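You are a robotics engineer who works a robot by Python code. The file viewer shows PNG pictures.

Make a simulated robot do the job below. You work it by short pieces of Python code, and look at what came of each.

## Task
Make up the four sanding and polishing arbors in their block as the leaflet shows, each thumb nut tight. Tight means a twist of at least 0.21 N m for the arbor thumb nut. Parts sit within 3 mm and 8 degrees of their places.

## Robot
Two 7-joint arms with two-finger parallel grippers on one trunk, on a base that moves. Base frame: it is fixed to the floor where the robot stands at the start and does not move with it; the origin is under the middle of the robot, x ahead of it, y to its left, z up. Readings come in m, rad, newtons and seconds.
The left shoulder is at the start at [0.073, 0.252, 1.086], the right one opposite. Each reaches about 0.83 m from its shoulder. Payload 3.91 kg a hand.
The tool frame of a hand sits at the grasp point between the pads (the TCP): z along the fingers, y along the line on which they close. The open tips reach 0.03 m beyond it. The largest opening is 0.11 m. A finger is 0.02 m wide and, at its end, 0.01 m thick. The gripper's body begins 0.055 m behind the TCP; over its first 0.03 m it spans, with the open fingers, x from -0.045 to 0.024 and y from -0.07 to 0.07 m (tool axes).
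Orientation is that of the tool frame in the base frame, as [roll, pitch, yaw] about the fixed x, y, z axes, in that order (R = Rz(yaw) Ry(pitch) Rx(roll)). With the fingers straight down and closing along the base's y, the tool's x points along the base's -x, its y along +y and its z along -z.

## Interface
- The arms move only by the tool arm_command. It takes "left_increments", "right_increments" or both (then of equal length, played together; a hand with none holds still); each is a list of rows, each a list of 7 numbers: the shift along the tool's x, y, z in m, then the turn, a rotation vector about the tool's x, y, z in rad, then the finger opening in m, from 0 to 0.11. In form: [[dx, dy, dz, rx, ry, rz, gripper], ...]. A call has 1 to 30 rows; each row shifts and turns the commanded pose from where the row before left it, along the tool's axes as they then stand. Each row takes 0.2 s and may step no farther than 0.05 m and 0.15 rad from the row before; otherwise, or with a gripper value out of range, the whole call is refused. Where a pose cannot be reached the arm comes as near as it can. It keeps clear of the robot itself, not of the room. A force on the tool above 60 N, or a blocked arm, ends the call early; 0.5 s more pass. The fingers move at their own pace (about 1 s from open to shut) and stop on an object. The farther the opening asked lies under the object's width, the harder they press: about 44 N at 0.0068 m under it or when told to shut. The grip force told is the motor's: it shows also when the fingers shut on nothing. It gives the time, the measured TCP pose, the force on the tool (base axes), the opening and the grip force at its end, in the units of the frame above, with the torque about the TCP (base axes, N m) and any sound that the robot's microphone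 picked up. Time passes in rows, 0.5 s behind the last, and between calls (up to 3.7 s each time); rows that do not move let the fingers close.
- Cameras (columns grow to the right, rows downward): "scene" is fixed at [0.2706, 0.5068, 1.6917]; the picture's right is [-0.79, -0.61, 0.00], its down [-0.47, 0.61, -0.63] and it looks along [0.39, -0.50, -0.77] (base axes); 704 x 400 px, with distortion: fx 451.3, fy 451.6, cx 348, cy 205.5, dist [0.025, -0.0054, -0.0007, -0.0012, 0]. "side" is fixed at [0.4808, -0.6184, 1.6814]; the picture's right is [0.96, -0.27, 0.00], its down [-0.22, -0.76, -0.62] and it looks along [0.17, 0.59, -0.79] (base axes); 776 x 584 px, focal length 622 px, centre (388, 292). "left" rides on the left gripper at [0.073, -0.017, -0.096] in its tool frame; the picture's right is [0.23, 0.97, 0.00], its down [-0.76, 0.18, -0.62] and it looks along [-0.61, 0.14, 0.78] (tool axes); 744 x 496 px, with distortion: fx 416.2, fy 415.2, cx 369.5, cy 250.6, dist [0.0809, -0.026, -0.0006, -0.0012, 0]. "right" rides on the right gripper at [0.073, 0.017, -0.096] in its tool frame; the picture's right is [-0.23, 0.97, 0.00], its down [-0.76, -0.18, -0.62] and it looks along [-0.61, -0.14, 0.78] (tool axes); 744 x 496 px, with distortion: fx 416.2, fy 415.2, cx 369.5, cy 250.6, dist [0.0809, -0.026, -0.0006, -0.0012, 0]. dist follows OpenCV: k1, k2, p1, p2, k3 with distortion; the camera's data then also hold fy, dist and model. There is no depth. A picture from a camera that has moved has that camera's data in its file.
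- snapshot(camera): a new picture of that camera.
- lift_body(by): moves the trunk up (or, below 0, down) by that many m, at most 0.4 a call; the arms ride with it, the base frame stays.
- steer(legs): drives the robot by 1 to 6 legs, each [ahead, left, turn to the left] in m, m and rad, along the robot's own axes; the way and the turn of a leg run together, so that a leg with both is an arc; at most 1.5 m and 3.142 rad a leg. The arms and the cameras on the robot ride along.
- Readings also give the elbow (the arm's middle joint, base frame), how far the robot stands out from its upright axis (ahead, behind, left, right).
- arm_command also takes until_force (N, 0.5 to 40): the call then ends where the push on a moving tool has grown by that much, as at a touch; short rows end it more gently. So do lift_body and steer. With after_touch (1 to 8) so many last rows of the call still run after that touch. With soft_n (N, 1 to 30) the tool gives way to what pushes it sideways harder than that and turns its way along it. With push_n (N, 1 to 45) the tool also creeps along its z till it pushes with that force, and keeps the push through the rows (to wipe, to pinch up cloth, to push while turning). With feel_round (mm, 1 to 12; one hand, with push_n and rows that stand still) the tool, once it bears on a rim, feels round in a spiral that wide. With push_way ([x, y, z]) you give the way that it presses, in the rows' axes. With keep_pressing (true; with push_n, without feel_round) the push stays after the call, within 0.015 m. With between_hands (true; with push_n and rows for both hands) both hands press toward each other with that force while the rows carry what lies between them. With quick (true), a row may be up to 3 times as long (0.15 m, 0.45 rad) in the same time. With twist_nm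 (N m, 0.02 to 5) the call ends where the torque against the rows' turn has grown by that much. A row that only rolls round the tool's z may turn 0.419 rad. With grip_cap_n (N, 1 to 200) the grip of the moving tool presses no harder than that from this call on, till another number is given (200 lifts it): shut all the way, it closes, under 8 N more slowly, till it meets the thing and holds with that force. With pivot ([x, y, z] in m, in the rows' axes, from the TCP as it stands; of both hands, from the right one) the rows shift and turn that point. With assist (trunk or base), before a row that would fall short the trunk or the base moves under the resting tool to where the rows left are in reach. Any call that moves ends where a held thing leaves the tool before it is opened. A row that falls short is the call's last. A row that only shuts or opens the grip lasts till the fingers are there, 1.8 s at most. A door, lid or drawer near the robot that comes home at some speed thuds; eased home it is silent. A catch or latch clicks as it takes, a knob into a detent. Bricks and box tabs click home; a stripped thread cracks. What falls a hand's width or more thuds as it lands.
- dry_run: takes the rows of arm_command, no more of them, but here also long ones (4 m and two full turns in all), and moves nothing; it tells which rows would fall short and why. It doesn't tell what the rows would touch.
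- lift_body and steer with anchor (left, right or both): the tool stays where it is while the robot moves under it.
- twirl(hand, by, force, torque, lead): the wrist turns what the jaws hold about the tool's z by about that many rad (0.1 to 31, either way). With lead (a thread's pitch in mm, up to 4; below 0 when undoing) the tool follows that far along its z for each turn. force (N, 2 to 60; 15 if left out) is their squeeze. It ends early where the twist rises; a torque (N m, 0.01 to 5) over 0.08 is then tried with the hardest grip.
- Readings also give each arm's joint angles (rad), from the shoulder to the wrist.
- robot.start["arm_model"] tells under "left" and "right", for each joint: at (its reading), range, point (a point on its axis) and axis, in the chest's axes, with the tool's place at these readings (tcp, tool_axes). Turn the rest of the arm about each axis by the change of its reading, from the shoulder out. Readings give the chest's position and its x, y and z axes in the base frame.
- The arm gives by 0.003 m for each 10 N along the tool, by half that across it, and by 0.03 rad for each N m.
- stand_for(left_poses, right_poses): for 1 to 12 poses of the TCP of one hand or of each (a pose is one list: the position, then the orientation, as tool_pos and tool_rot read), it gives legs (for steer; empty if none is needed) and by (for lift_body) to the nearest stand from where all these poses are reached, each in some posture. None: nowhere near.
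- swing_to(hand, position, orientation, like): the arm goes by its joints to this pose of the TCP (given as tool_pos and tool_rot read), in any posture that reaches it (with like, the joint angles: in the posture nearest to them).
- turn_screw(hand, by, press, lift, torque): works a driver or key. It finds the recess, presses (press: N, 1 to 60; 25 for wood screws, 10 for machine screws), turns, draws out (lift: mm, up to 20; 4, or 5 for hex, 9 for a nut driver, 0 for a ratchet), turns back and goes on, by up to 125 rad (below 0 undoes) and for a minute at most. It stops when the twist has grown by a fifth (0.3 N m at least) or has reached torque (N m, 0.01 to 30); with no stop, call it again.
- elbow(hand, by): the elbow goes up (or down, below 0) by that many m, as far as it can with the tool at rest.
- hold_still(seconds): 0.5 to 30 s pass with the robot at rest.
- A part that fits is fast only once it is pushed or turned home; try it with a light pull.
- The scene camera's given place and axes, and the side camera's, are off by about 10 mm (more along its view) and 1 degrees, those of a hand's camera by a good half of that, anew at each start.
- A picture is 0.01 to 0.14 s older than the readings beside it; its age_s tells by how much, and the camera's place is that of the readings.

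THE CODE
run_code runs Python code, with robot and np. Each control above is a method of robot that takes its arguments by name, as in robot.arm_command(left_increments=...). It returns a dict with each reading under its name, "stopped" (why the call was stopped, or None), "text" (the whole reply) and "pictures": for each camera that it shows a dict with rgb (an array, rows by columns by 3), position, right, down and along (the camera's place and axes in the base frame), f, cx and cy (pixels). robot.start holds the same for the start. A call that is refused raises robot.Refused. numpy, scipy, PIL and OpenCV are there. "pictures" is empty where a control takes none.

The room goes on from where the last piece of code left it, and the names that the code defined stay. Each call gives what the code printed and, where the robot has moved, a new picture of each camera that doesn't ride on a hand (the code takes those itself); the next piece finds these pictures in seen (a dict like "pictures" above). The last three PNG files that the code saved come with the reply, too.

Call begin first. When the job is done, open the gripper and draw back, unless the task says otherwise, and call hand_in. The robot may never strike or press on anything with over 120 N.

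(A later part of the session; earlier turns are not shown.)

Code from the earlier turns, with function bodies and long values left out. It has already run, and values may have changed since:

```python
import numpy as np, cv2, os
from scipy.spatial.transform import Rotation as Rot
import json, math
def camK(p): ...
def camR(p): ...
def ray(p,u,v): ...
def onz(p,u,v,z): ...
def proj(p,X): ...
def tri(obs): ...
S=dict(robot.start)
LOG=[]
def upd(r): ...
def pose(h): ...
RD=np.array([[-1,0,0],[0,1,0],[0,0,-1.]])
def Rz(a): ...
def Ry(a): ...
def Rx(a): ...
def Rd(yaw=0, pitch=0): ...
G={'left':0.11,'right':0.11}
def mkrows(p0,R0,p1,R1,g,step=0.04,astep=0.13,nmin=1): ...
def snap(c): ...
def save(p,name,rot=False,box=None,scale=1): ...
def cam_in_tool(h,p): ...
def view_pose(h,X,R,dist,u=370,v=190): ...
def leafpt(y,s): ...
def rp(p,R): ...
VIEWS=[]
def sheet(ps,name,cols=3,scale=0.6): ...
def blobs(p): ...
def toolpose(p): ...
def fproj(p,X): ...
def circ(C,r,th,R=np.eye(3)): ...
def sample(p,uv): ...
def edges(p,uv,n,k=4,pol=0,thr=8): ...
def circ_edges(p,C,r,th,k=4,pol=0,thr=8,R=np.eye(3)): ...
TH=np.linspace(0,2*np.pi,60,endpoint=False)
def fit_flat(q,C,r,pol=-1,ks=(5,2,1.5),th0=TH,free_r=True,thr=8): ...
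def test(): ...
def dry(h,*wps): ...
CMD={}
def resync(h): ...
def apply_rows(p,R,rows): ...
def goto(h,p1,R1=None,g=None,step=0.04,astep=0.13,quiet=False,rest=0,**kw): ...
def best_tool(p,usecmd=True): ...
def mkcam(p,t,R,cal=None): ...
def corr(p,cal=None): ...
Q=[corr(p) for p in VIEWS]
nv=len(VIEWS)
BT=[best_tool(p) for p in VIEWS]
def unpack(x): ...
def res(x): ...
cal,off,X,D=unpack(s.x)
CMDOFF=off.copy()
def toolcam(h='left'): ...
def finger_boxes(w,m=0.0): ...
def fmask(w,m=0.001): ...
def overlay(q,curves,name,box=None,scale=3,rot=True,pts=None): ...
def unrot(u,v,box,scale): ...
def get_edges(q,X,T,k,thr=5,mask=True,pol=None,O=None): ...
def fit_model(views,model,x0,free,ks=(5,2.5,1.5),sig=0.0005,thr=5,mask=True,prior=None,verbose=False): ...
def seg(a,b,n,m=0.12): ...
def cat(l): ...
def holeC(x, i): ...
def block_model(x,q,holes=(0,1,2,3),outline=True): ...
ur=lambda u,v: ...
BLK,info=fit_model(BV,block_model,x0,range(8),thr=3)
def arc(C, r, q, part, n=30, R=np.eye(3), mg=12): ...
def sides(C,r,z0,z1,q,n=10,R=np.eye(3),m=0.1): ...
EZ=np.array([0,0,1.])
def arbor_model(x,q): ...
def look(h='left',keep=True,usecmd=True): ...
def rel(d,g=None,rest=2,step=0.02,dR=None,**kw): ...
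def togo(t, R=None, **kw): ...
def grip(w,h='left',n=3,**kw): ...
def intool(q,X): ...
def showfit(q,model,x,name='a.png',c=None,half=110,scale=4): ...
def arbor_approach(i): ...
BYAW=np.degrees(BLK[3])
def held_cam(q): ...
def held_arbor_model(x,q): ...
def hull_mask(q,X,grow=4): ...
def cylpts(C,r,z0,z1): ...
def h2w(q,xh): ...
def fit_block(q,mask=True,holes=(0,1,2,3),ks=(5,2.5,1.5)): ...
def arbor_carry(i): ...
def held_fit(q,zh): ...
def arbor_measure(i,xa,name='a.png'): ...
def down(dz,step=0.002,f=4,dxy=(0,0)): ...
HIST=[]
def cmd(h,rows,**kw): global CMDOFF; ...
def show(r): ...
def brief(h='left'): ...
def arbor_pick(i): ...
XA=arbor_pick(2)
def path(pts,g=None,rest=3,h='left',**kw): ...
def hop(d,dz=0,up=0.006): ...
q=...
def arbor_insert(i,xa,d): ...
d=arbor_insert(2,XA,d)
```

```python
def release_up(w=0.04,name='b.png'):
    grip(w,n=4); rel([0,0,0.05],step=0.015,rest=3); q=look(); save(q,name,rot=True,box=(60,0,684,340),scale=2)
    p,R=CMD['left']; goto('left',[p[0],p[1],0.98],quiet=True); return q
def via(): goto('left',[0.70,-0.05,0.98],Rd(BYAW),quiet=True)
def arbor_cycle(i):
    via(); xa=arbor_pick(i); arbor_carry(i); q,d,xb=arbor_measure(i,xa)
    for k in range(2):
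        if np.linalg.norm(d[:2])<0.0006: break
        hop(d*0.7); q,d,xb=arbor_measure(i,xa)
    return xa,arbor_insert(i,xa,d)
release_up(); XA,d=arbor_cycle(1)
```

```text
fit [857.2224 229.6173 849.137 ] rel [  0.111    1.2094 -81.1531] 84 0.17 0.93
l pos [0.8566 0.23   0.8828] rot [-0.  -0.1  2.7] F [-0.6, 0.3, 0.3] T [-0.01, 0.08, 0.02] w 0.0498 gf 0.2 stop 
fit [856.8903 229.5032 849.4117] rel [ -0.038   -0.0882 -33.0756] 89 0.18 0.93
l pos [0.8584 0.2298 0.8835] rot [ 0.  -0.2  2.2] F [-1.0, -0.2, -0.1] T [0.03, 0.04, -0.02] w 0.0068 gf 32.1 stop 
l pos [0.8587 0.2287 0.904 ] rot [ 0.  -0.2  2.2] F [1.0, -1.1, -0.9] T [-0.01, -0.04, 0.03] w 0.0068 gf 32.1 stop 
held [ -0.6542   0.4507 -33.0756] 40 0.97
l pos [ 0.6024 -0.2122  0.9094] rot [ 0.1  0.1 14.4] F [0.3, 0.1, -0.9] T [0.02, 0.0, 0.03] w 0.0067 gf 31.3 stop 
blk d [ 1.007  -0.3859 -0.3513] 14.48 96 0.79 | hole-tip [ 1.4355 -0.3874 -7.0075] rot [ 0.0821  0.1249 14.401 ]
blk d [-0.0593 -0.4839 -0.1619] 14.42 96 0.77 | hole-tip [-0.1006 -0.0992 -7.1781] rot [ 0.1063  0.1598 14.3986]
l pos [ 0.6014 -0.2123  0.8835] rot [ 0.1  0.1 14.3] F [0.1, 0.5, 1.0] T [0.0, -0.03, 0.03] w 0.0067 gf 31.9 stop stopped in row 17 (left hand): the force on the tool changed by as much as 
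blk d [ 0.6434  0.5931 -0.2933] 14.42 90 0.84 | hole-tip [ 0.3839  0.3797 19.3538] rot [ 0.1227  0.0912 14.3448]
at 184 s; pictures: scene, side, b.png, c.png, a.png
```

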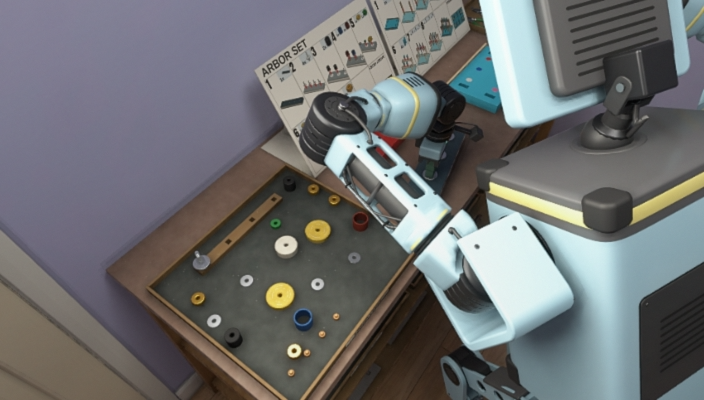

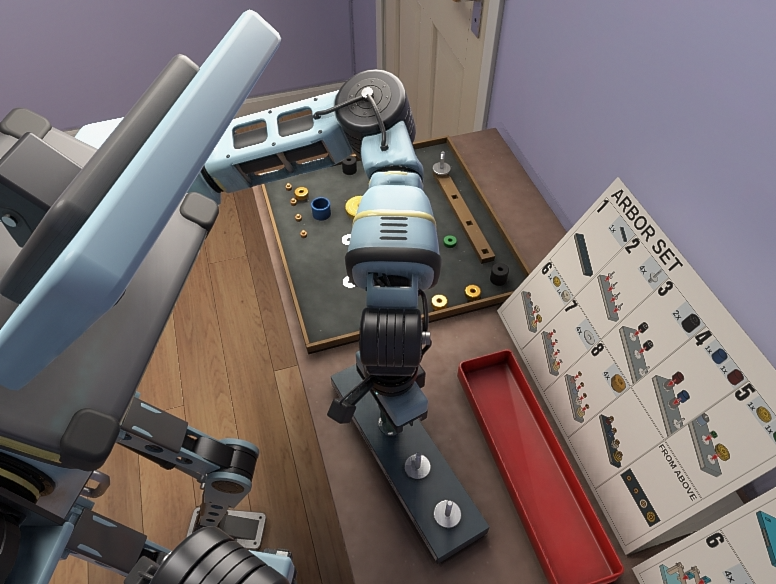

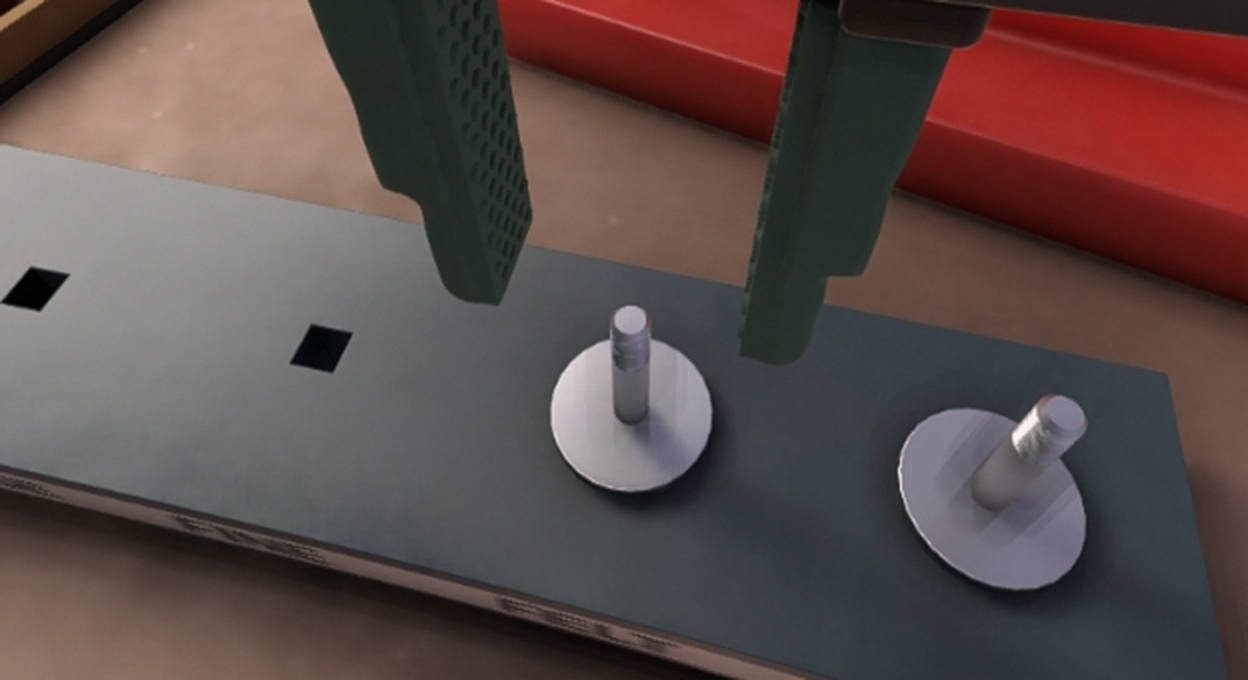

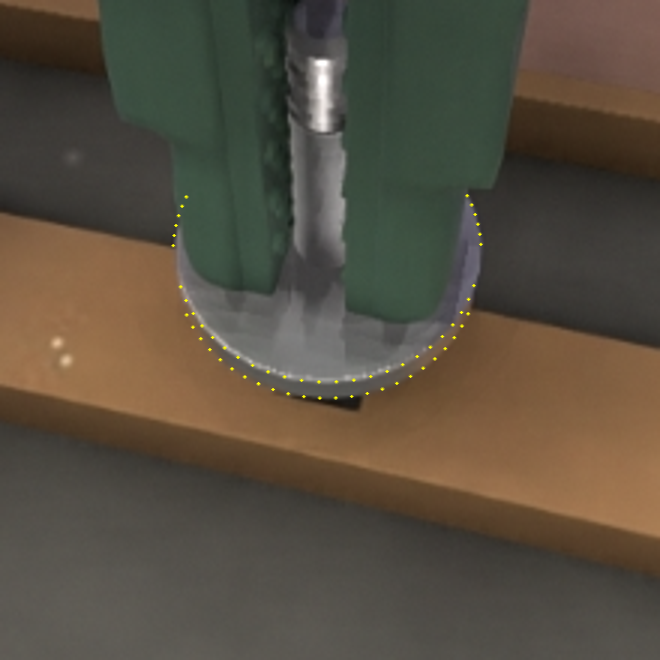

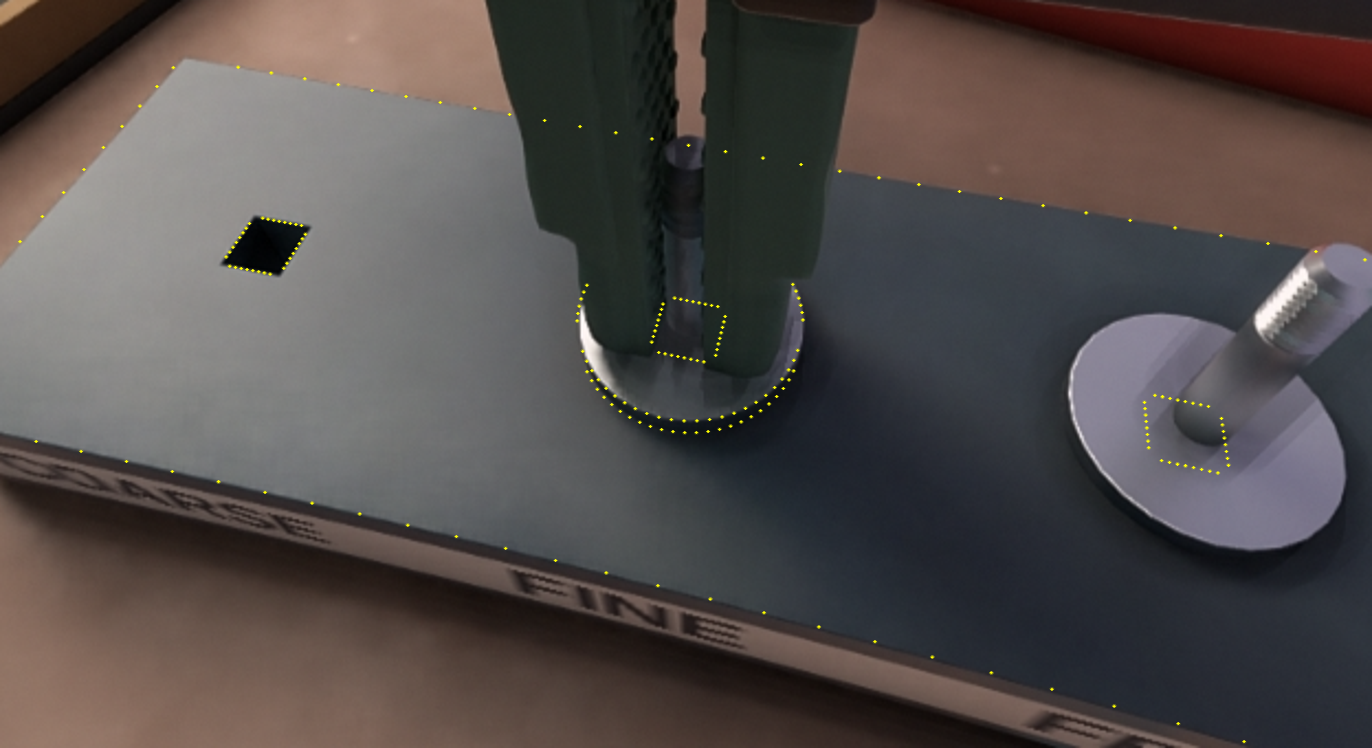

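```python
def block_model(x,q,holes=(),outline=True):
    R=Rz(np.degrees(x[3])); l=[]; a=x[5]/2
    for i in holes:
        c=holeC(x,i); P=[c+R@np.array([sx*a,sy*a,0]) for sx,sy in[(1,1),(-1,1),(-1,-1),(1,-1)]]
        l+=[seg(P[j],P[(j+1)%4],8,0.15) for j in range(4)]
    P=[np.array(x[:3])+R@np.array([sx*x[6]/2,sy*x[7]/2,0]) for sx,sy in[(1,1),(-1,1),(-1,-1),(1,-1)]]
    l+=[seg(P[j],P[(j+1)%4],70 if j%2 else 25,0.03) for j in range(4)]
    return cat(l)
def fit_block(q,mask=True,holes=(),ks=(4,2,1.5)):
    m=lambda x,q:block_model(x,q,holes)
    return fit_model([q],m,BLK,range(4),ks=ks,thr=3,mask=mask,prior=[(0,BLK[0],0.001),(1,BLK[1],0.001),(2,BLK[2],0.0003),(3,BLK[3],0.003)])
release_up(); XA,d=arbor_cycle(0)
```

```text
fit [855.5395 305.4821 849.5247] rel [  2.0025   0.7503 -80.0579] 82 0.14 0.9
l pos [0.8556 0.305  0.8838] rot [-0.2 -0.1  2.3] F [0.0, 0.5, -0.6] T [-0.01, 0.02, 0.01] w 0.0499 gf 0.1 stop 
fit [854.9241 305.1569 850.0658] rel [ -0.8607   0.1016 -33.2735] 84 0.18 0.96
l pos [0.8555 0.3052 0.8839] rot [-0.2 -0.1  2.3] F [0.3, -0.5, 0.0] T [0.03, 0.0, 0.01] w 0.0067 gf 35.5 stop 
l pos [0.8562 0.3057 0.903 ] rot [-0.2 -0.1  2.3] F [-0.2, 0.0, -0.5] T [0.02, -0.02, 0.01] w 0.0067 gf 36.0 stop 
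held [ -0.8185   0.3398 -33.2735] 32 0.94
l pos [ 0.5814 -0.1366  0.9101] rot [ 0.2  0.  14. ] F [0.1, 0.1, -0.6] T [-0.01, -0.02, -0.03] w 0.0067 gf 35.7 stop 
blk d [-1.2445 -1.5282  2.8737] 14.33 66 0.89 | hole-tip [ 0.2528 -2.4194 -3.8756] rot [ 0.2509  0.0574 14.0698]
blk d [-0.8921 -2.0324  3.2189] 14.41 67 0.88 | hole-tip [-0.2078 -1.0608 -3.8194] rot [ 0.2083  0.017  14.1336]
blk d [ 0.2839 -0.4093  0.0595] 14.37 69 0.8 | hole-tip [ 1.2261  1.592  -6.6962] rot [ 0.1643  0.0124 14.0698]
l pos [ 0.5829 -0.1389  0.9027] rot [ 0.3 -0.  14. ] F [1.1, 0.6, -0.1] T [0.03, -0.01, -0.01] w 0.0067 gf 35.5 stop stopped in row 6 (left hand): the force on the tool changed by as much as w
blk d [ 0.4    -0.5277 -0.5154] 14.28 68 0.78 | hole-tip [0.516  0.3286 0.0887] rot [ 0.2731 -0.0326 14.0878]
at 211 s; pictures: scene, side, b.png, c.png, a.png
```

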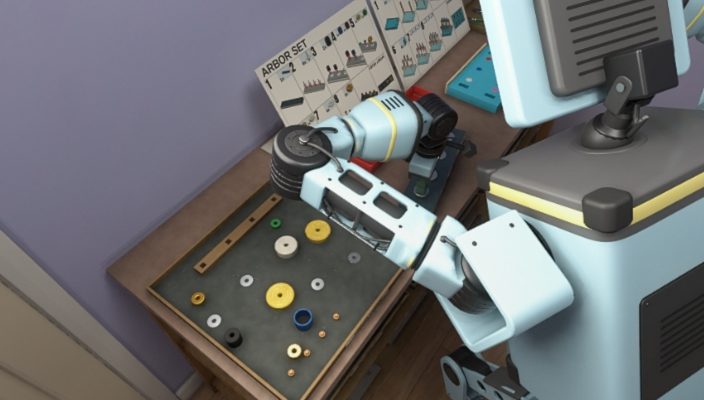

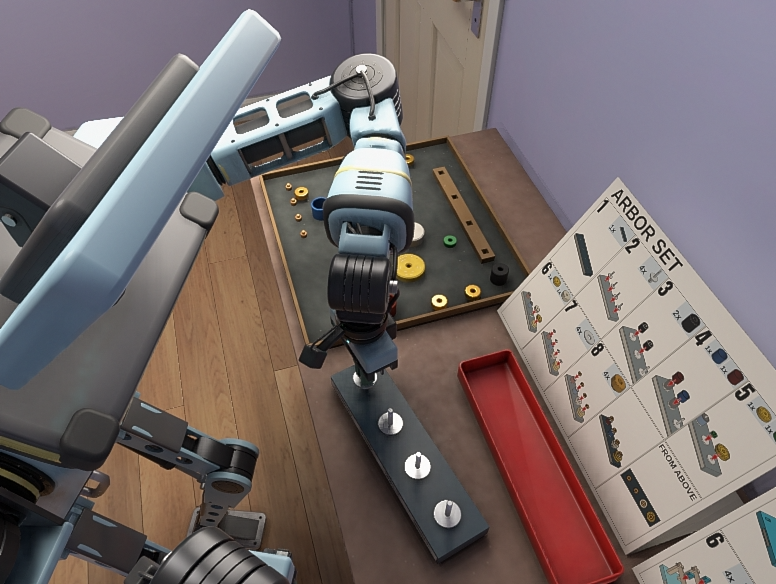

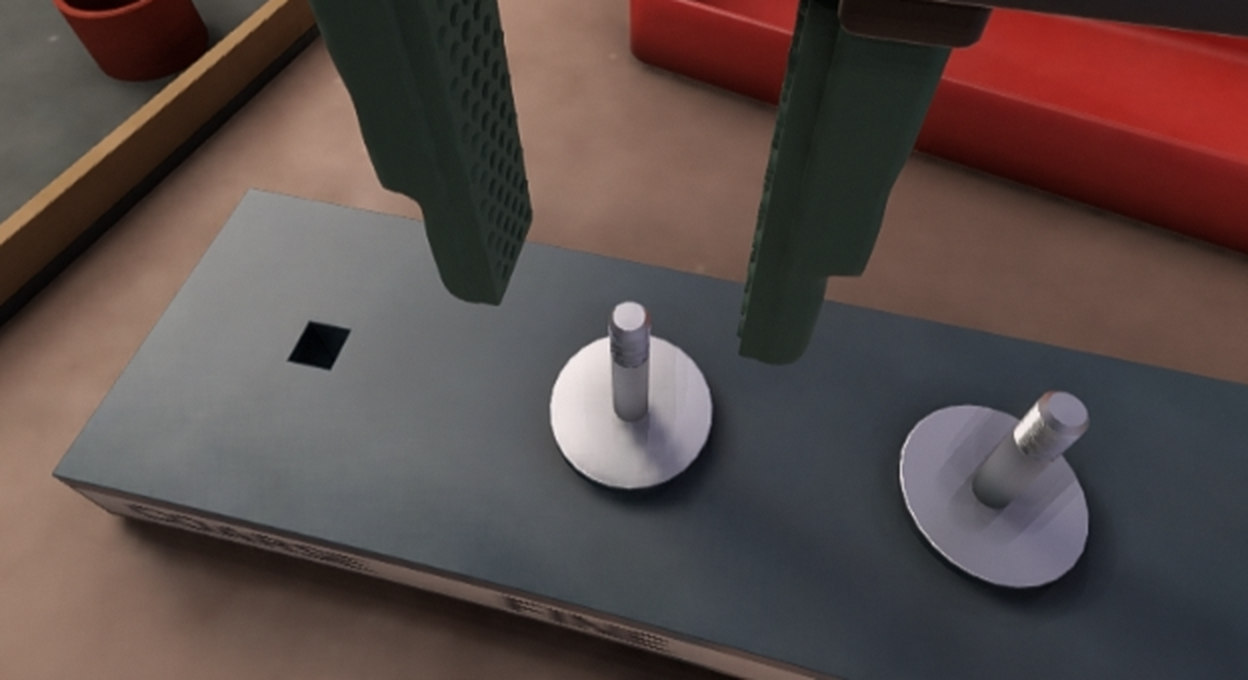

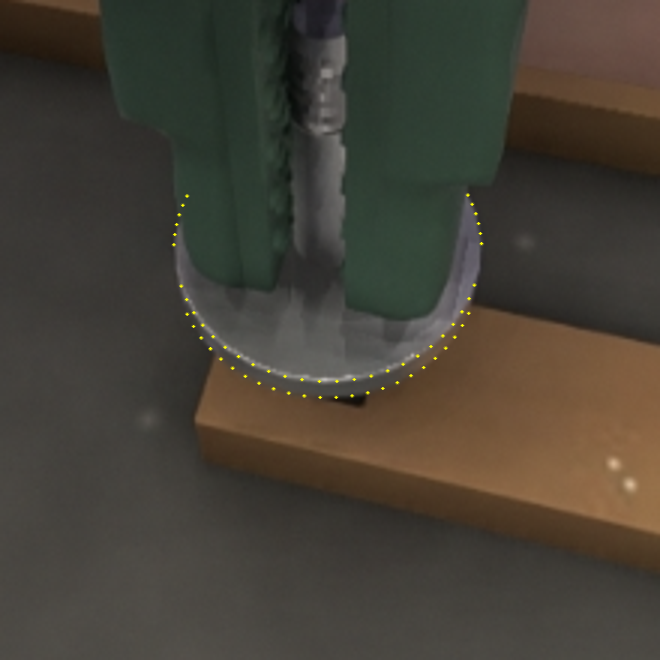

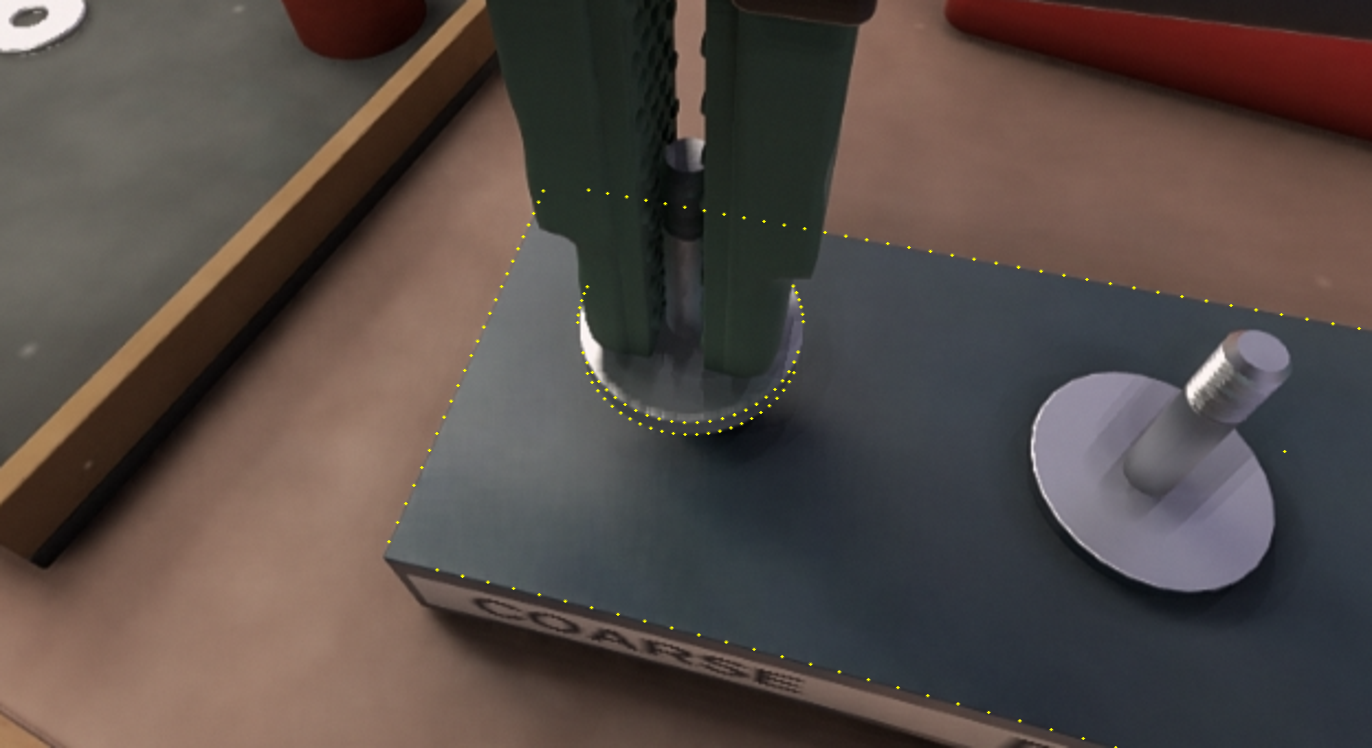

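```python
def fit_block(q,mask=True,holes=(),ks=(2.5,2,1.5)):
    m=lambda x,q:block_model(x,q,holes)
    return fit_model([q],m,BLK,range(4),ks=ks,thr=3,mask=mask,prior=[(0,BLK[0],0.001),(1,BLK[1],0.001),(2,BLK[2],0.0002),(3,BLK[3],0.003)])
rel([d[0],d[1],0.003],rest=3); q,d,xb=arbor_measure(0,XA)
if np.linalg.norm(d[:2])<0.0012: d=arbor_insert(0,XA,d)
```

```text
blk d [ 0.6942 -0.4752  0.0371] 14.34 68 0.79 | hole-tip [ 0.5744  0.4826 -2.9639] rot [ 0.1804  0.0263 14.0505]
l pos [ 0.5828 -0.1388  0.8822] rot [ 0.2  0.  14. ] F [-0.8, 2.0, 0.0] T [0.01, -0.01, 0.03] w 0.0067 gf 36.2 stop stopped in row 15 (left hand): the force on the tool changed by as much as 
blk d [-0.3132 -1.0842  0.0433] 14.14 64 0.84 | hole-tip [-0.1895 -0.2688 20.5822] rot [ 0.2112  0.0047 14.0681]
at 216 s; pictures: scene, side, a.png
```

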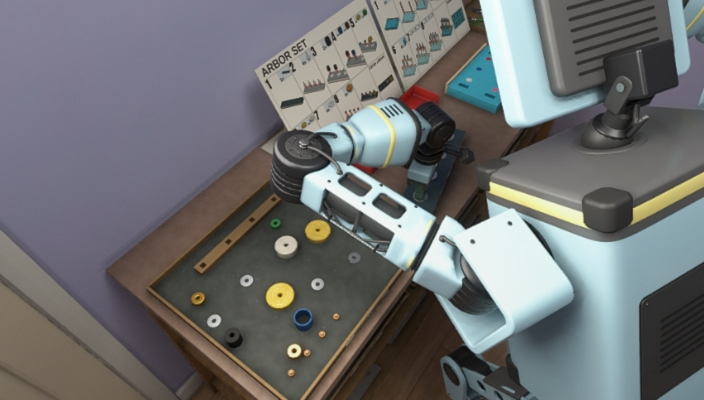

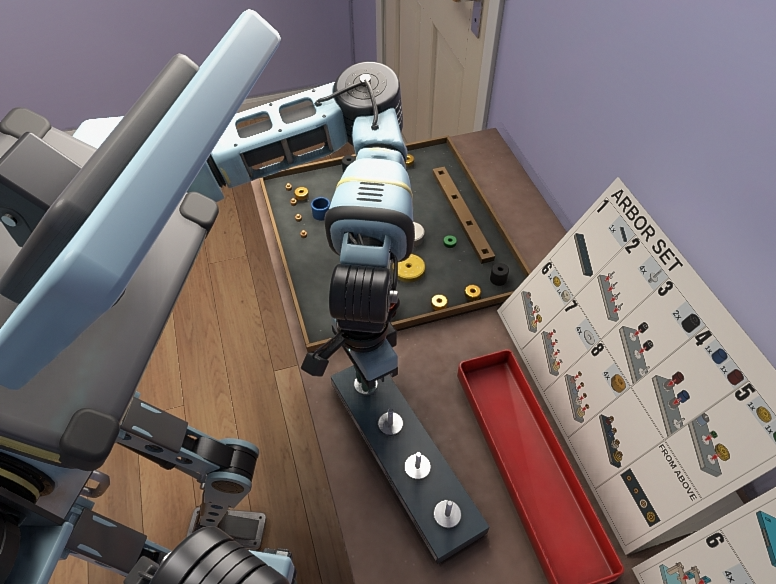

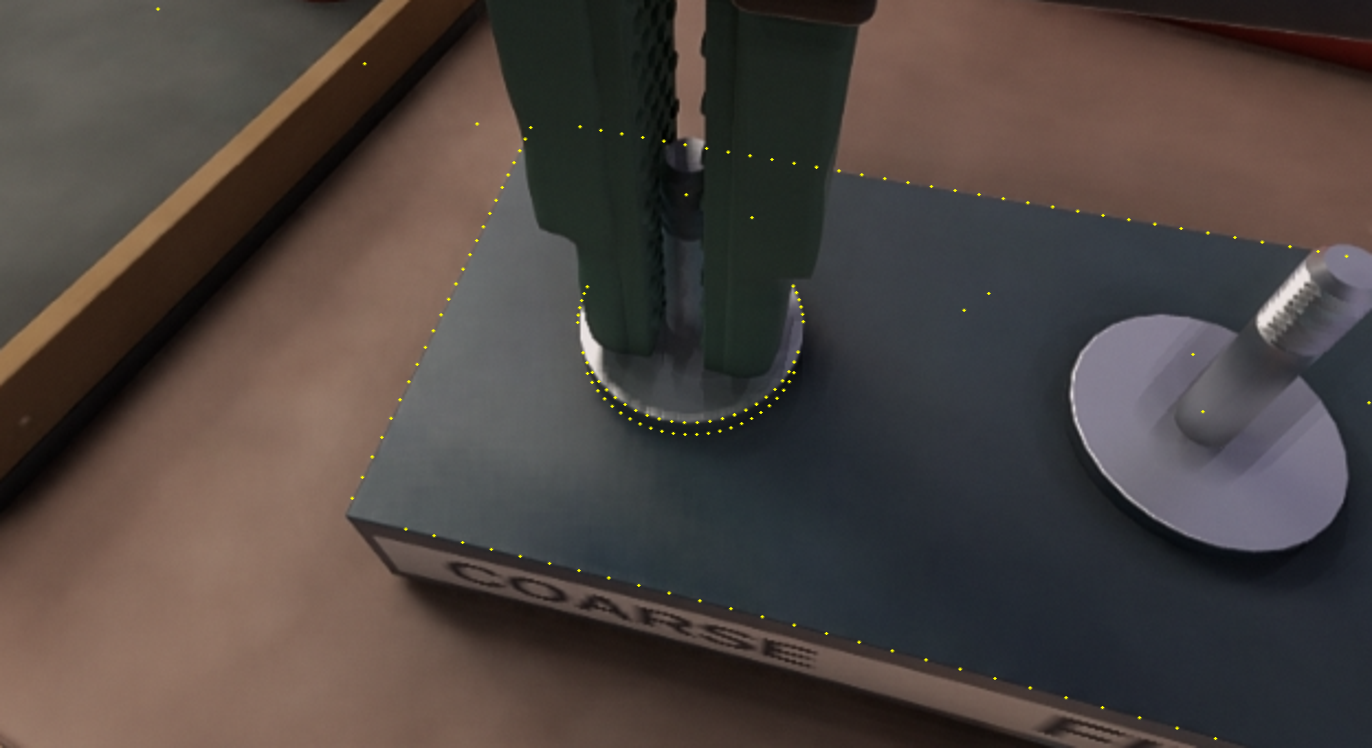

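```python
def get_edges(q,X,T,k,thr=5,mask=True,pol=None,O=None):
    uv=fproj(q,X); t=fproj(q,X+T*1e-4)-uv; n=np.c_[t[:,1],-t[:,0]]; n/=np.linalg.norm(n,axis=1)[:,None]+1e-12
    V=X-q['position']; good=(V@q['along'])/np.linalg.norm(V,axis=1)>0.62
    uv=np.where(good[:,None],uv,-50.)
    e,ok=edges(q,uv,n,k,0,thr); ok&=good
    if mask is not False:
        M=q.get('_m')
        if M is None: M=q['_m']=fmask(q['w'])
        if mask is not True: M=M|mask
        iu=np.clip(np.round(uv).astype(int),[0,0],[743,495]); ok&=~M[iu[:,1],iu[:,0]]
    return e,n,ok
release_up()
BV2=[]
for t,yaw,pit in [([0.59,-0.18,0.95],14,0),([0.625,-0.31,0.95],14,0),([0.61,-0.29,0.95],-60,0),([0.59,-0.19,0.95],-60,0)]:
    goto('left',t,Rd(yaw,pit),g=0.11,rest=3,quiet=True); BV2.append(look())
def blkarb_model(x,q,idx=(0,1,2,3)):
    l=[block_model(x,q)]
    for i in idx: l.append(arc(holeC(x,i)+EZ*x[8],0.0181,q,[(-160,-80),(80,160)],16))
    return cat(l)
xb,info=fit_model(BV2,blkarb_model,[*BLK,0.004],[0,1,2,3,8],ks=(4,2,1.5),thr=3); print(xb*1000,np.degrees(xb[3]),info['n'],info['inl'],(xb[:8]-BLK)*1000)
goto('left',[0.62,-0.12,0.98],Rd(14),quiet=True)
TV=[]
for t,yaw,pit in [([0.68,0.02,0.93],0,0),([0.72,0.0,0.94],-70,0),([0.80,0.03,0.93],-70,0),([0.82,0.03,0.94],0,0),([0.75,0.03,0.93],0,0)]:
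    d=dry('left',t,Rd(yaw,pit))
    if 'every row' not in d: print(t,yaw,d); continue
    goto('left',t,Rd(yaw,pit),rest=3,quiet=True); TV.append(look())
sheet([p['rgb'][340::-1,::-1] for p in BV2[:1]+TV],'a.png',2,1.0)
```

```text
[ 610.7066 -249.1637  845.4504  250.7451   76.1342   10.7008   79.8247  310.3963    3.8508] 14.366635124102173 817 0.8543451652386781 [ 0.2098 -0.4709 -0.3206 -0.2413  0.      0.      0.      0.    ]
at 238 s; pictures: scene, side, b.png, a.png
```

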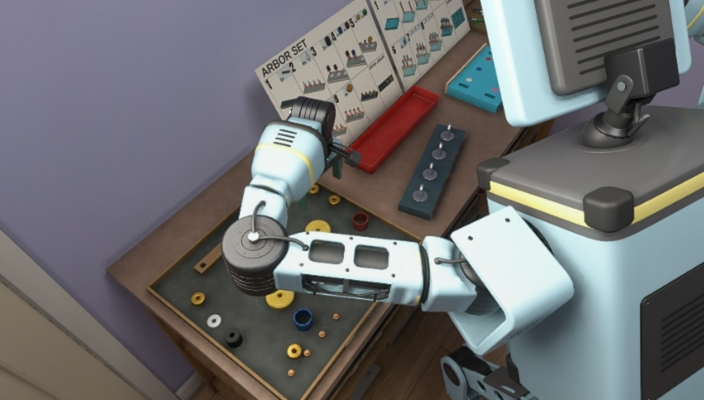

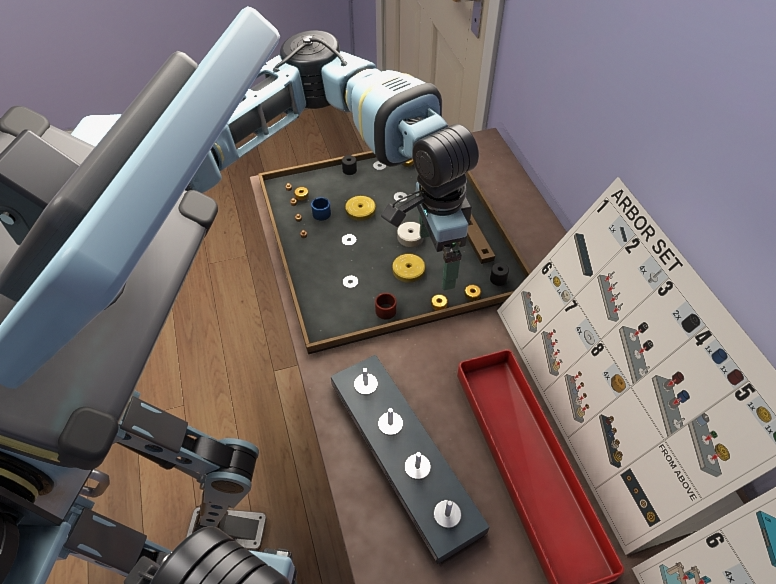

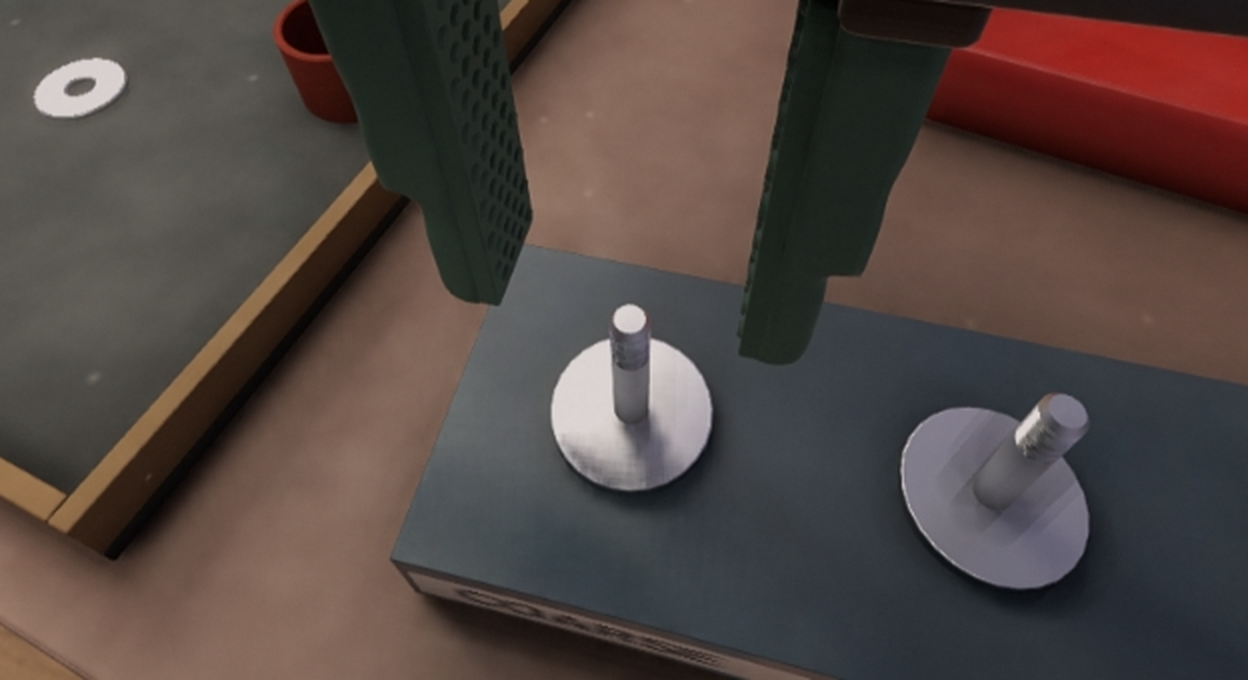

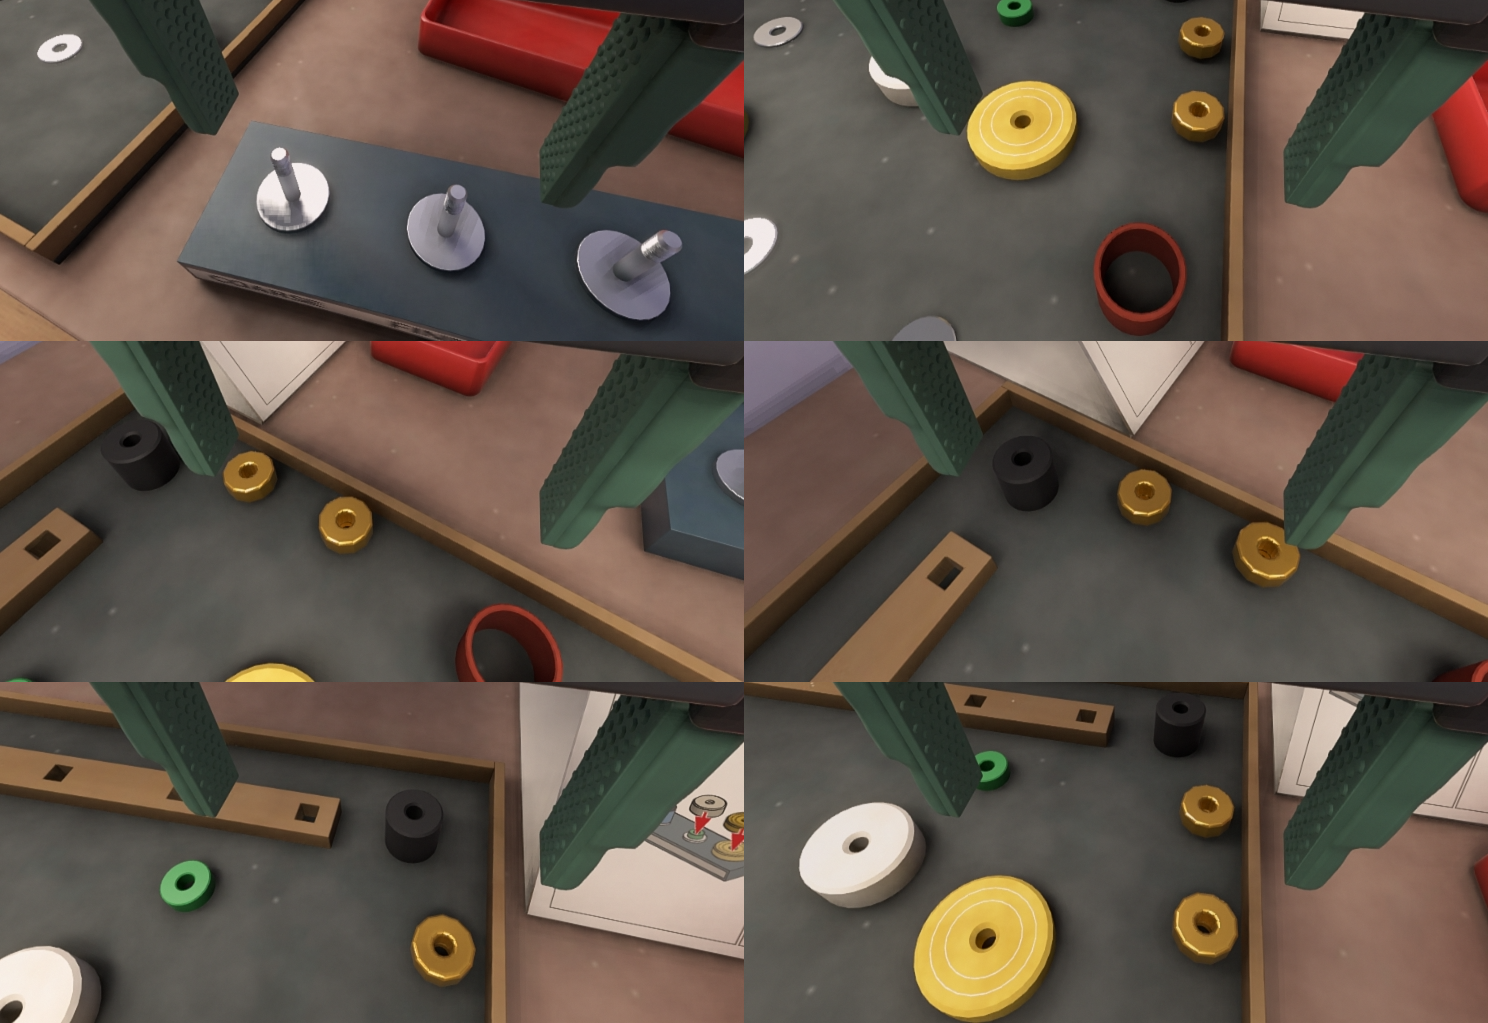

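```python
BLK[:4]=(BLK[:4]+xb[:4])/2
ZM=0.8242
def cyl_model(x,q):
    C=np.array(x[:3]); r,h,rh=x[3:6]
    return cat([arc(C,r,q,'far',30),arc(C-EZ*h,r,q,'near',24),sides(C,r,-h,0,q,max(2,int(h*400)),m=0.2),arc(C,rh,q,'all',12)])
def visible(q,C,r=0.015):
    C=np.array(C); V=C-q['position']
    if V@q['along']/np.linalg.norm(V)<0.65 or np.linalg.norm(V)>0.33: return False
    u=fproj(q,circ(C,r,TH[::6]))
    if u.min()<5 or u[:,0].max()>738 or u[:,1].max()>490: return False
    if '_m' not in q: q['_m']=fmask(q['w'])
    return q['_m'][u[:,1].astype(int),u[:,0].astype(int)].mean()<0.25
VIEWS[:nv]=[mkcam(Q[i],BT[i][0]+D[i,:3],Rot.from_rotvec(D[i,3:]).as_matrix()@BT[i][1]) for i in range(nv)] if D.shape==(nv,6) else [corr(p) for p in VIEWS[:nv]]
uc=lambda u,v:(743-u,340-v)
print('leaflet corner',onz(TV[3],*uc(528,913-682),0.822),onz(TV[2],*uc(1134-744,432-341),0.822))
print('drumB',tri([(TV[1],*uc(130,440-341)),(TV[2],*uc(1022-744,458-341)),(TV[3],*uc(413,812-682)),(TV[4],*uc(1180-744,708-682))]))
print('nut4',tri([(TV[1],*uc(248,470-341)),(TV[2],*uc(1144-744,491-341)),(TV[3],*uc(443,944-682)),(TV[4],*uc(1208-744,804-682))]))
print('nut3',tri([(TV[1],*uc(346,518-341)),(TV[2],*uc(1269-744,547-341)),(TV[0],*uc(1199-744,110)),(TV[4],*uc(1205-744,921-682))]))
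print('red',tri([(TV[1],*uc(515,655-341)),(TV[0],*uc(1140-744,270)),(VIEWS[0],22/.7,55/.7)]))
print('drumA',tri([(VIEWS[1],(994-520.8)/.7,200/.7),(VIEWS[5],(1492-1041.6)/.7,(431-347.2)/.7),(VIEWS[4],(963-520.8)/.7,(539-347.2)/.7)]))
print('blue',tri([(VIEWS[0],327/.7,64/.7),(VIEWS[5],(1309-1041.6)/.7,(379-347.2)/.7),(VIEWS[6],175/.7,(729-694.4)/.7)]))
print('nut1',tri([(VIEWS[0],398/.7,43/.7),(VIEWS[7],(566-520.8)/.7,(723-694.4)/.7),(VIEWS[8],(1095-1041.6)/.7,(809-694.4)/.7)]))
print('nut2',tri([(VIEWS[0],337/.7,219/.7),(VIEWS[6],496/.7,(711-694.4)/.7),(VIEWS[4],(874-520.8)/.7,(569-347.2)/.7)]))
print('wall R',onz(TV[0],*uc(1232-744,100),0.84),onz(TV[3],*uc(492,800-682),0.84),'corner',onz(TV[3],*uc(496,766-682),0.84))
```

```text
leaflet corner [ 0.8393 -0.0468  0.822 ] [ 0.8394 -0.0473  0.822 ]
drumB (array([0.8661, 0.0189, 0.8521]), [0.0002, 0.0003, 0.0003, 0.0007])
nut4 (array([ 0.8082, -0.0055,  0.8393]), [0.0004, 0.0006, 0.0001, 0.001])
nut3 (array([ 0.7449, -0.0107,  0.8406]), [0.0006, 0.0003, 0.0006, 0.0012])
red (array([0.653 , 0.0041, 0.8517]), [0.0007, 0.0007, 0.0001])
drumA (array([0.6798, 0.3796, 0.8503]), [0.0007, 0.0006, 0.0003])
blue (array([0.5971, 0.2675, 0.8461]), [0.0005, 0.0003, 0.0008])
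nut1 (array([0.5685, 0.3251, 0.8365]), [0.0007, 0.0004, 0.0011])
nut2 (array([0.8003, 0.3649, 0.8379]), [0.0006, 0.0003, 0.0003])
wall R [ 0.7562 -0.0281  0.84  ] [ 0.8923 -0.0226  0.84  ] corner [ 0.9182 -0.0235  0.84  ]
at 238 s; pictures: none, as the robot has not moved
```

```python
P={'drumA':[0.6798,0.3796,0.851,0.015,0.027,0.0045],'drumB':[0.8661,0.0189,0.852,0.015,0.027,0.0045],
   'red':[0.653,0.0041,0.851,0.018,0.026,0.0155],'blue':[0.5971,0.2675,0.849,0.018,0.026,0.0155],
   'green':[0.8134,0.1253,0.8323,0.011,0.008,0.0044],'white':[0.7466,0.1587,0.842,0.024,0.018,0.0044],
   'yA':[0.6727,0.2555,0.837,0.028,0.013,0.0044],'yB':[0.7197,0.0814,0.837,0.028,0.013,0.0044]}
ims=[]
for nm in P:
    vs=[q for q in VIEWS if q['w']>0.1 and visible(q,P[nm][:3],P[nm][3])][-8:]
    x,info=fit_model(vs,cyl_model,P[nm],range(6),ks=(5,3,2,1.5),thr=3); P[nm]=x
    print(nm,len(vs),x*1000,'bottom',round(x[2]-x[4],4),info['n'],round(info['inl'],2))
    for j in (0,-1):
        q=vs[j]; u=fproj(q,x[:3]-EZ*x[4]/2)[0]
        ims.append(overlay(q,[],None,box=(int(u[0])-75,int(u[1])-75,int(u[0])+75,int(u[1])+75),pts=fproj(q,cyl_model(x,q)[0]+info['D'][j]),scale=2.4))
sheet(ims,'a.png',4,1)
```

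```text
Traceback (most recent call last):
  File "code41", line 9, in <module>
    x,info=fit_model(vs,cyl_model,P[nm],range(6),ks=(5,3,2,1.5),thr=3); P[nm]=x
           ~~~~~~~~~^^^^^^^^^^^^^^^^^^^^^^^^^^^^^^^^^^^^^^^^^^^^^^^^^^
  File "code23", line 26, in fit_model
    s=least_squares(res,z0,loss='cauchy',f_scale=max(0.4,k/5),x_scale=1e-3,diff_step=None)
  File "code23", line 21, in res
    r=[(((fproj(q,model(xx,q)[0]+d)-e)*n).sum(1))[ok] for q,d,(e,n,ok) in zip(views,DD,E)]
          ~~~~~~~~~~~~~~~~~~~~~~~~~^~
ValueError: operands could not be broadcast together with shapes (108,2) (98,2)
at 238 s; pictures: none, as the robot has not moved
```

```python
def cyl_model(x,q):
    C=np.array(x[:3]); r,h,rh=x[3:6]
    return cat([arc(C,r,q,'far',30),arc(C-EZ*h,r,q,'near',24),sides(C,r,-h,0,q,5,m=0.2),arc(C,rh,q,'all',12)])
ims=[]
for nm in P:
    vs=[q for q in VIEWS if q['w']>0.1 and visible(q,P[nm][:3],P[nm][3])][-8:]
    x,info=fit_model(vs,cyl_model,P[nm],range(6),ks=(5,3,2,1.5),thr=3); P[nm]=x
    print(nm,len(vs),x*1000,'bottom',round(x[2]-x[4],4),info['n'],round(info['inl'],2))
    for j in (0,-1):
        q=vs[j]; u=fproj(q,x[:3]-EZ*x[4]/2)[0]
        ims.append(overlay(q,[],None,box=(int(u[0])-75,int(u[1])-75,int(u[0])+75,int(u[1])+75),pts=fproj(q,cyl_model(x,q)[0]+info['D'][j]),scale=2.4))
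sheet(ims,'a.png',4,1)
```

```text
drumA 4 [679.1762 378.1386 851.3612  14.9695  27.7481   4.3269] bottom 0.8236 333 0.96
drumB 4 [865.692   18.221  852.4111  14.952   27.5027   4.324 ] bottom 0.8249 326 0.98
red 2 [654.2291   3.9315 851.9418  17.8299  28.339   15.3778] bottom 0.8236 167 0.96
blue 7 [596.8815 266.5918 851.6225  15.3532  33.0601  15.3096] bottom 0.8186 503 0.84
green 8 [812.175  124.4525 833.9635  11.7221   9.3794   4.3918] bottom 0.8246 684 0.92
white 8 [746.5534 158.6887 841.1552  25.0385  15.9926   4.3316] bottom 0.8252 678 0.99
yA 8 [672.8236 255.5294 835.9714  29.0673  11.0381   4.2999] bottom 0.8249 652 0.97
yB 7 [719.531   81.4209 836.0959  29.0356  10.9877   4.3405] bottom 0.8251 585 0.98
at 238 s; pictures: a.png
```

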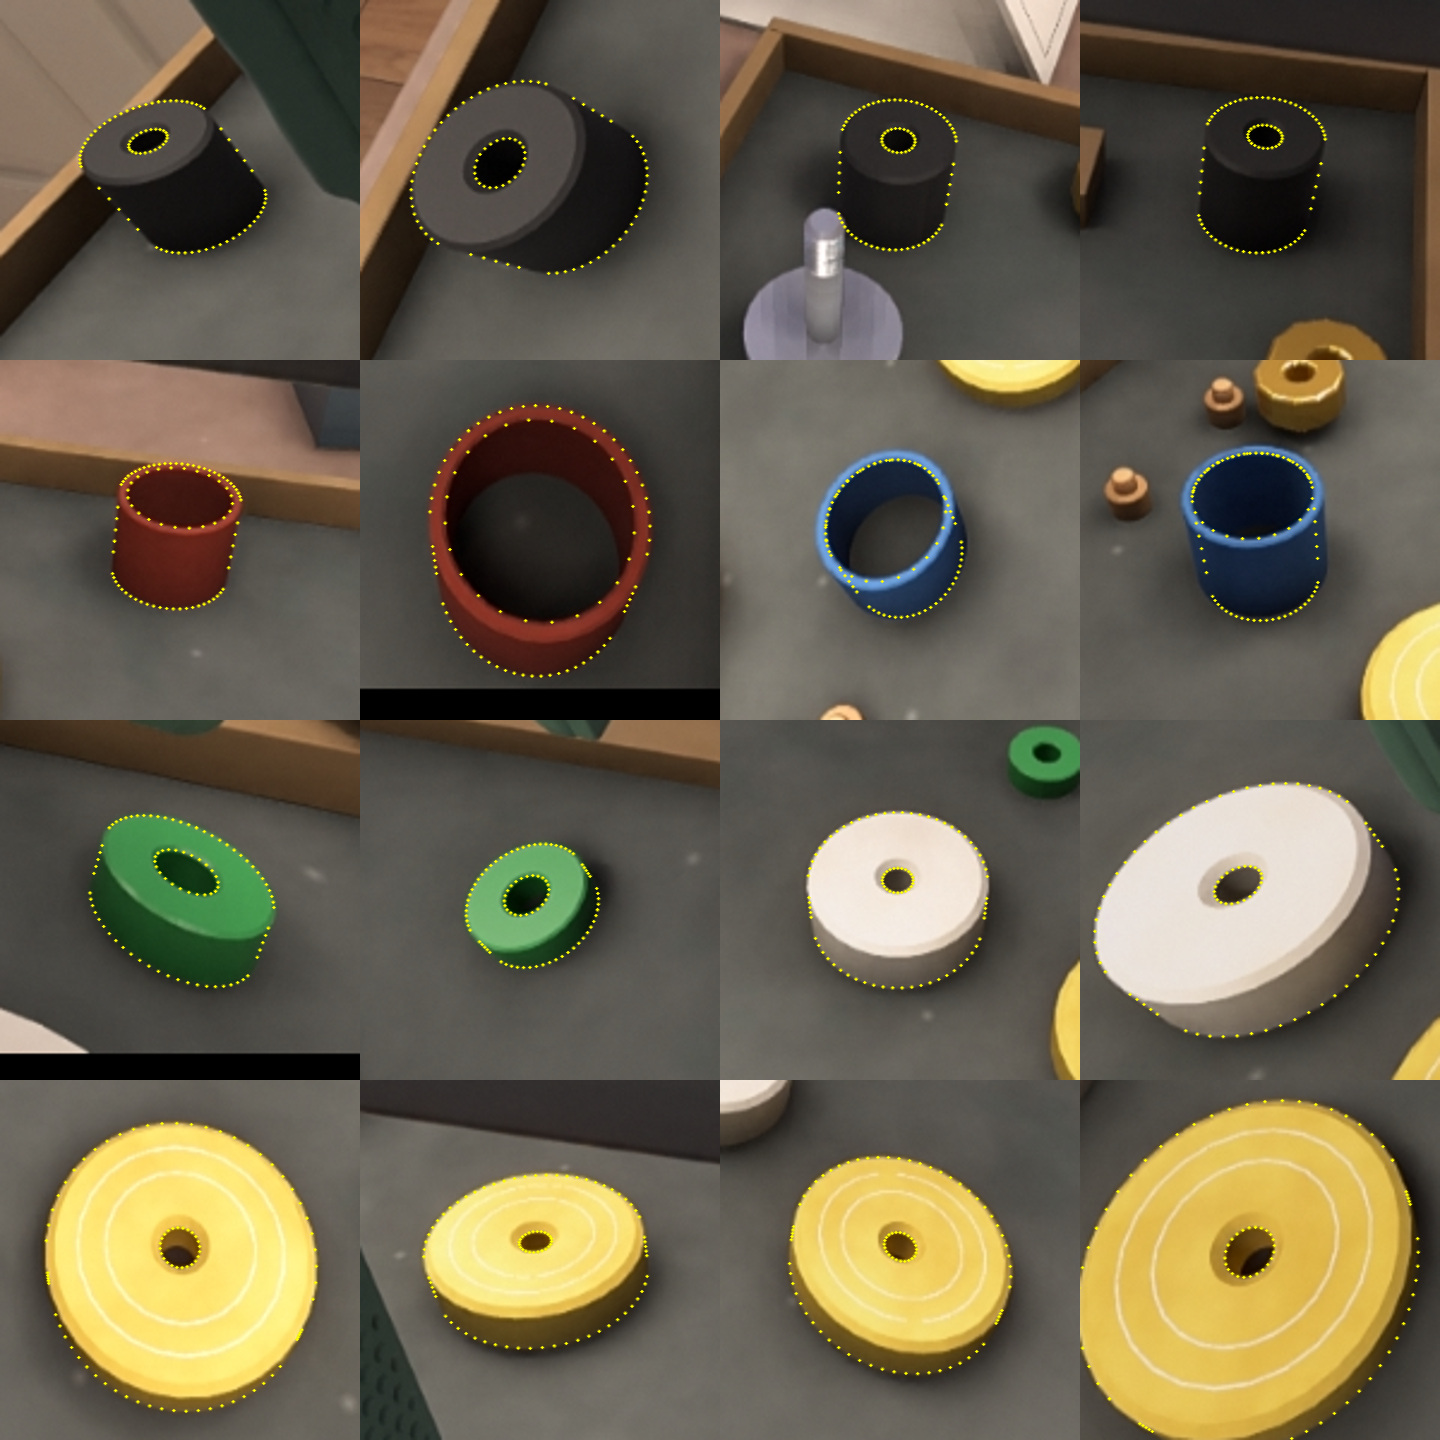

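```python
ZM=0.8238
P['blue']=np.array([0.5969,0.2666,0.8519,*P['red'][3:]])
for nm in('drumA','drumB'): P[nm][2:]=[0.8522,0.01496,0.0276,0.00433]
def turn_to(t,yaw,g=None,**kw):
    # go with the yaw interpolated by its value (never the other way round)
    p0,R0=CMD['left']; y0=math.degrees(math.atan2(-R0[1,0],-R0[0,0])); t=np.array(t)-CMDOFF
    n=max(1,int(math.ceil(abs(yaw-y0)/120)))
    for k in range(1,n+1): r=goto('left',p0+(t-p0)*k/n,Rd(y0+(yaw-y0)*k/n),g=g,quiet=True,**kw)
    return r
def ring_approach(nm,yaw,tip,wopen,model=None):
    model=model or cyl_model
    x0=np.array(P[nm]); 
    d=dry('left',([x0[0],x0[1],0.96],Rd(yaw)),([x0[0],x0[1],ZM+0.03+tip],Rd(yaw))); assert 'every row' in d,d
    turn_to([x0[0],x0[1],0.96],yaw,g=wopen)
    togo([x0[0],x0[1],x0[2]+0.045],rest=3,quiet=True)
    for k in (0,1):
        q=look(); x,info=fit_model([q],model,x0,range(2),ks=(5,2.5,1.5) if k==0 else (3,1.5),thr=3)
        x,info=fit_model([q],model,x,range(3),ks=(1.5,),thr=3,prior=[(2,x0[2],0.0002)])
        d=x[:3]-q['T'][0]; print(nm,'fit',x[:3]*1000,'rel',d*1000,info['n'],round(info['inl'],2))
        if k==0:
            assert np.linalg.norm(d[:2])<0.005 and info['inl']>0.6
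            x0[:2]=x[:2]; rel([d[0],d[1],0],rest=0)
            r=rel([0,0,d[2]-(x0[2]-ZM)+0.03+tip],step=0.006,rest=0,until_force=6); brief(); assert not r['stopped']
            cmd('left',[[0,0,0,0,0,0,G['left']]]*2)
    showfit(q,model,x,'c.png',half=130,scale=3)
    return q,x,d
goto('left',[0.78,0.05,0.96],Rd(-65),g=0.046,quiet=True)
q,x,d=ring_approach('drumB',-65,0.010,0.046)
```

```text
drumB fit [866.0365  18.2493 852.3075] rel [ -0.3166   0.0471 -44.5921] 79 0.95
l pos [0.8657 0.0176 0.8637] rot [ -0.2   0.  -65.2] F [0.0, -0.2, -0.2] T [0.02, 0.03, 0.01] w 0.0457 gf 0.2 stop 
drumB fit [866.0406  18.2645 852.3625] rel [  0.5165   0.344  -11.5243] 78 0.9
at 245 s; pictures: scene, side, c.png
```

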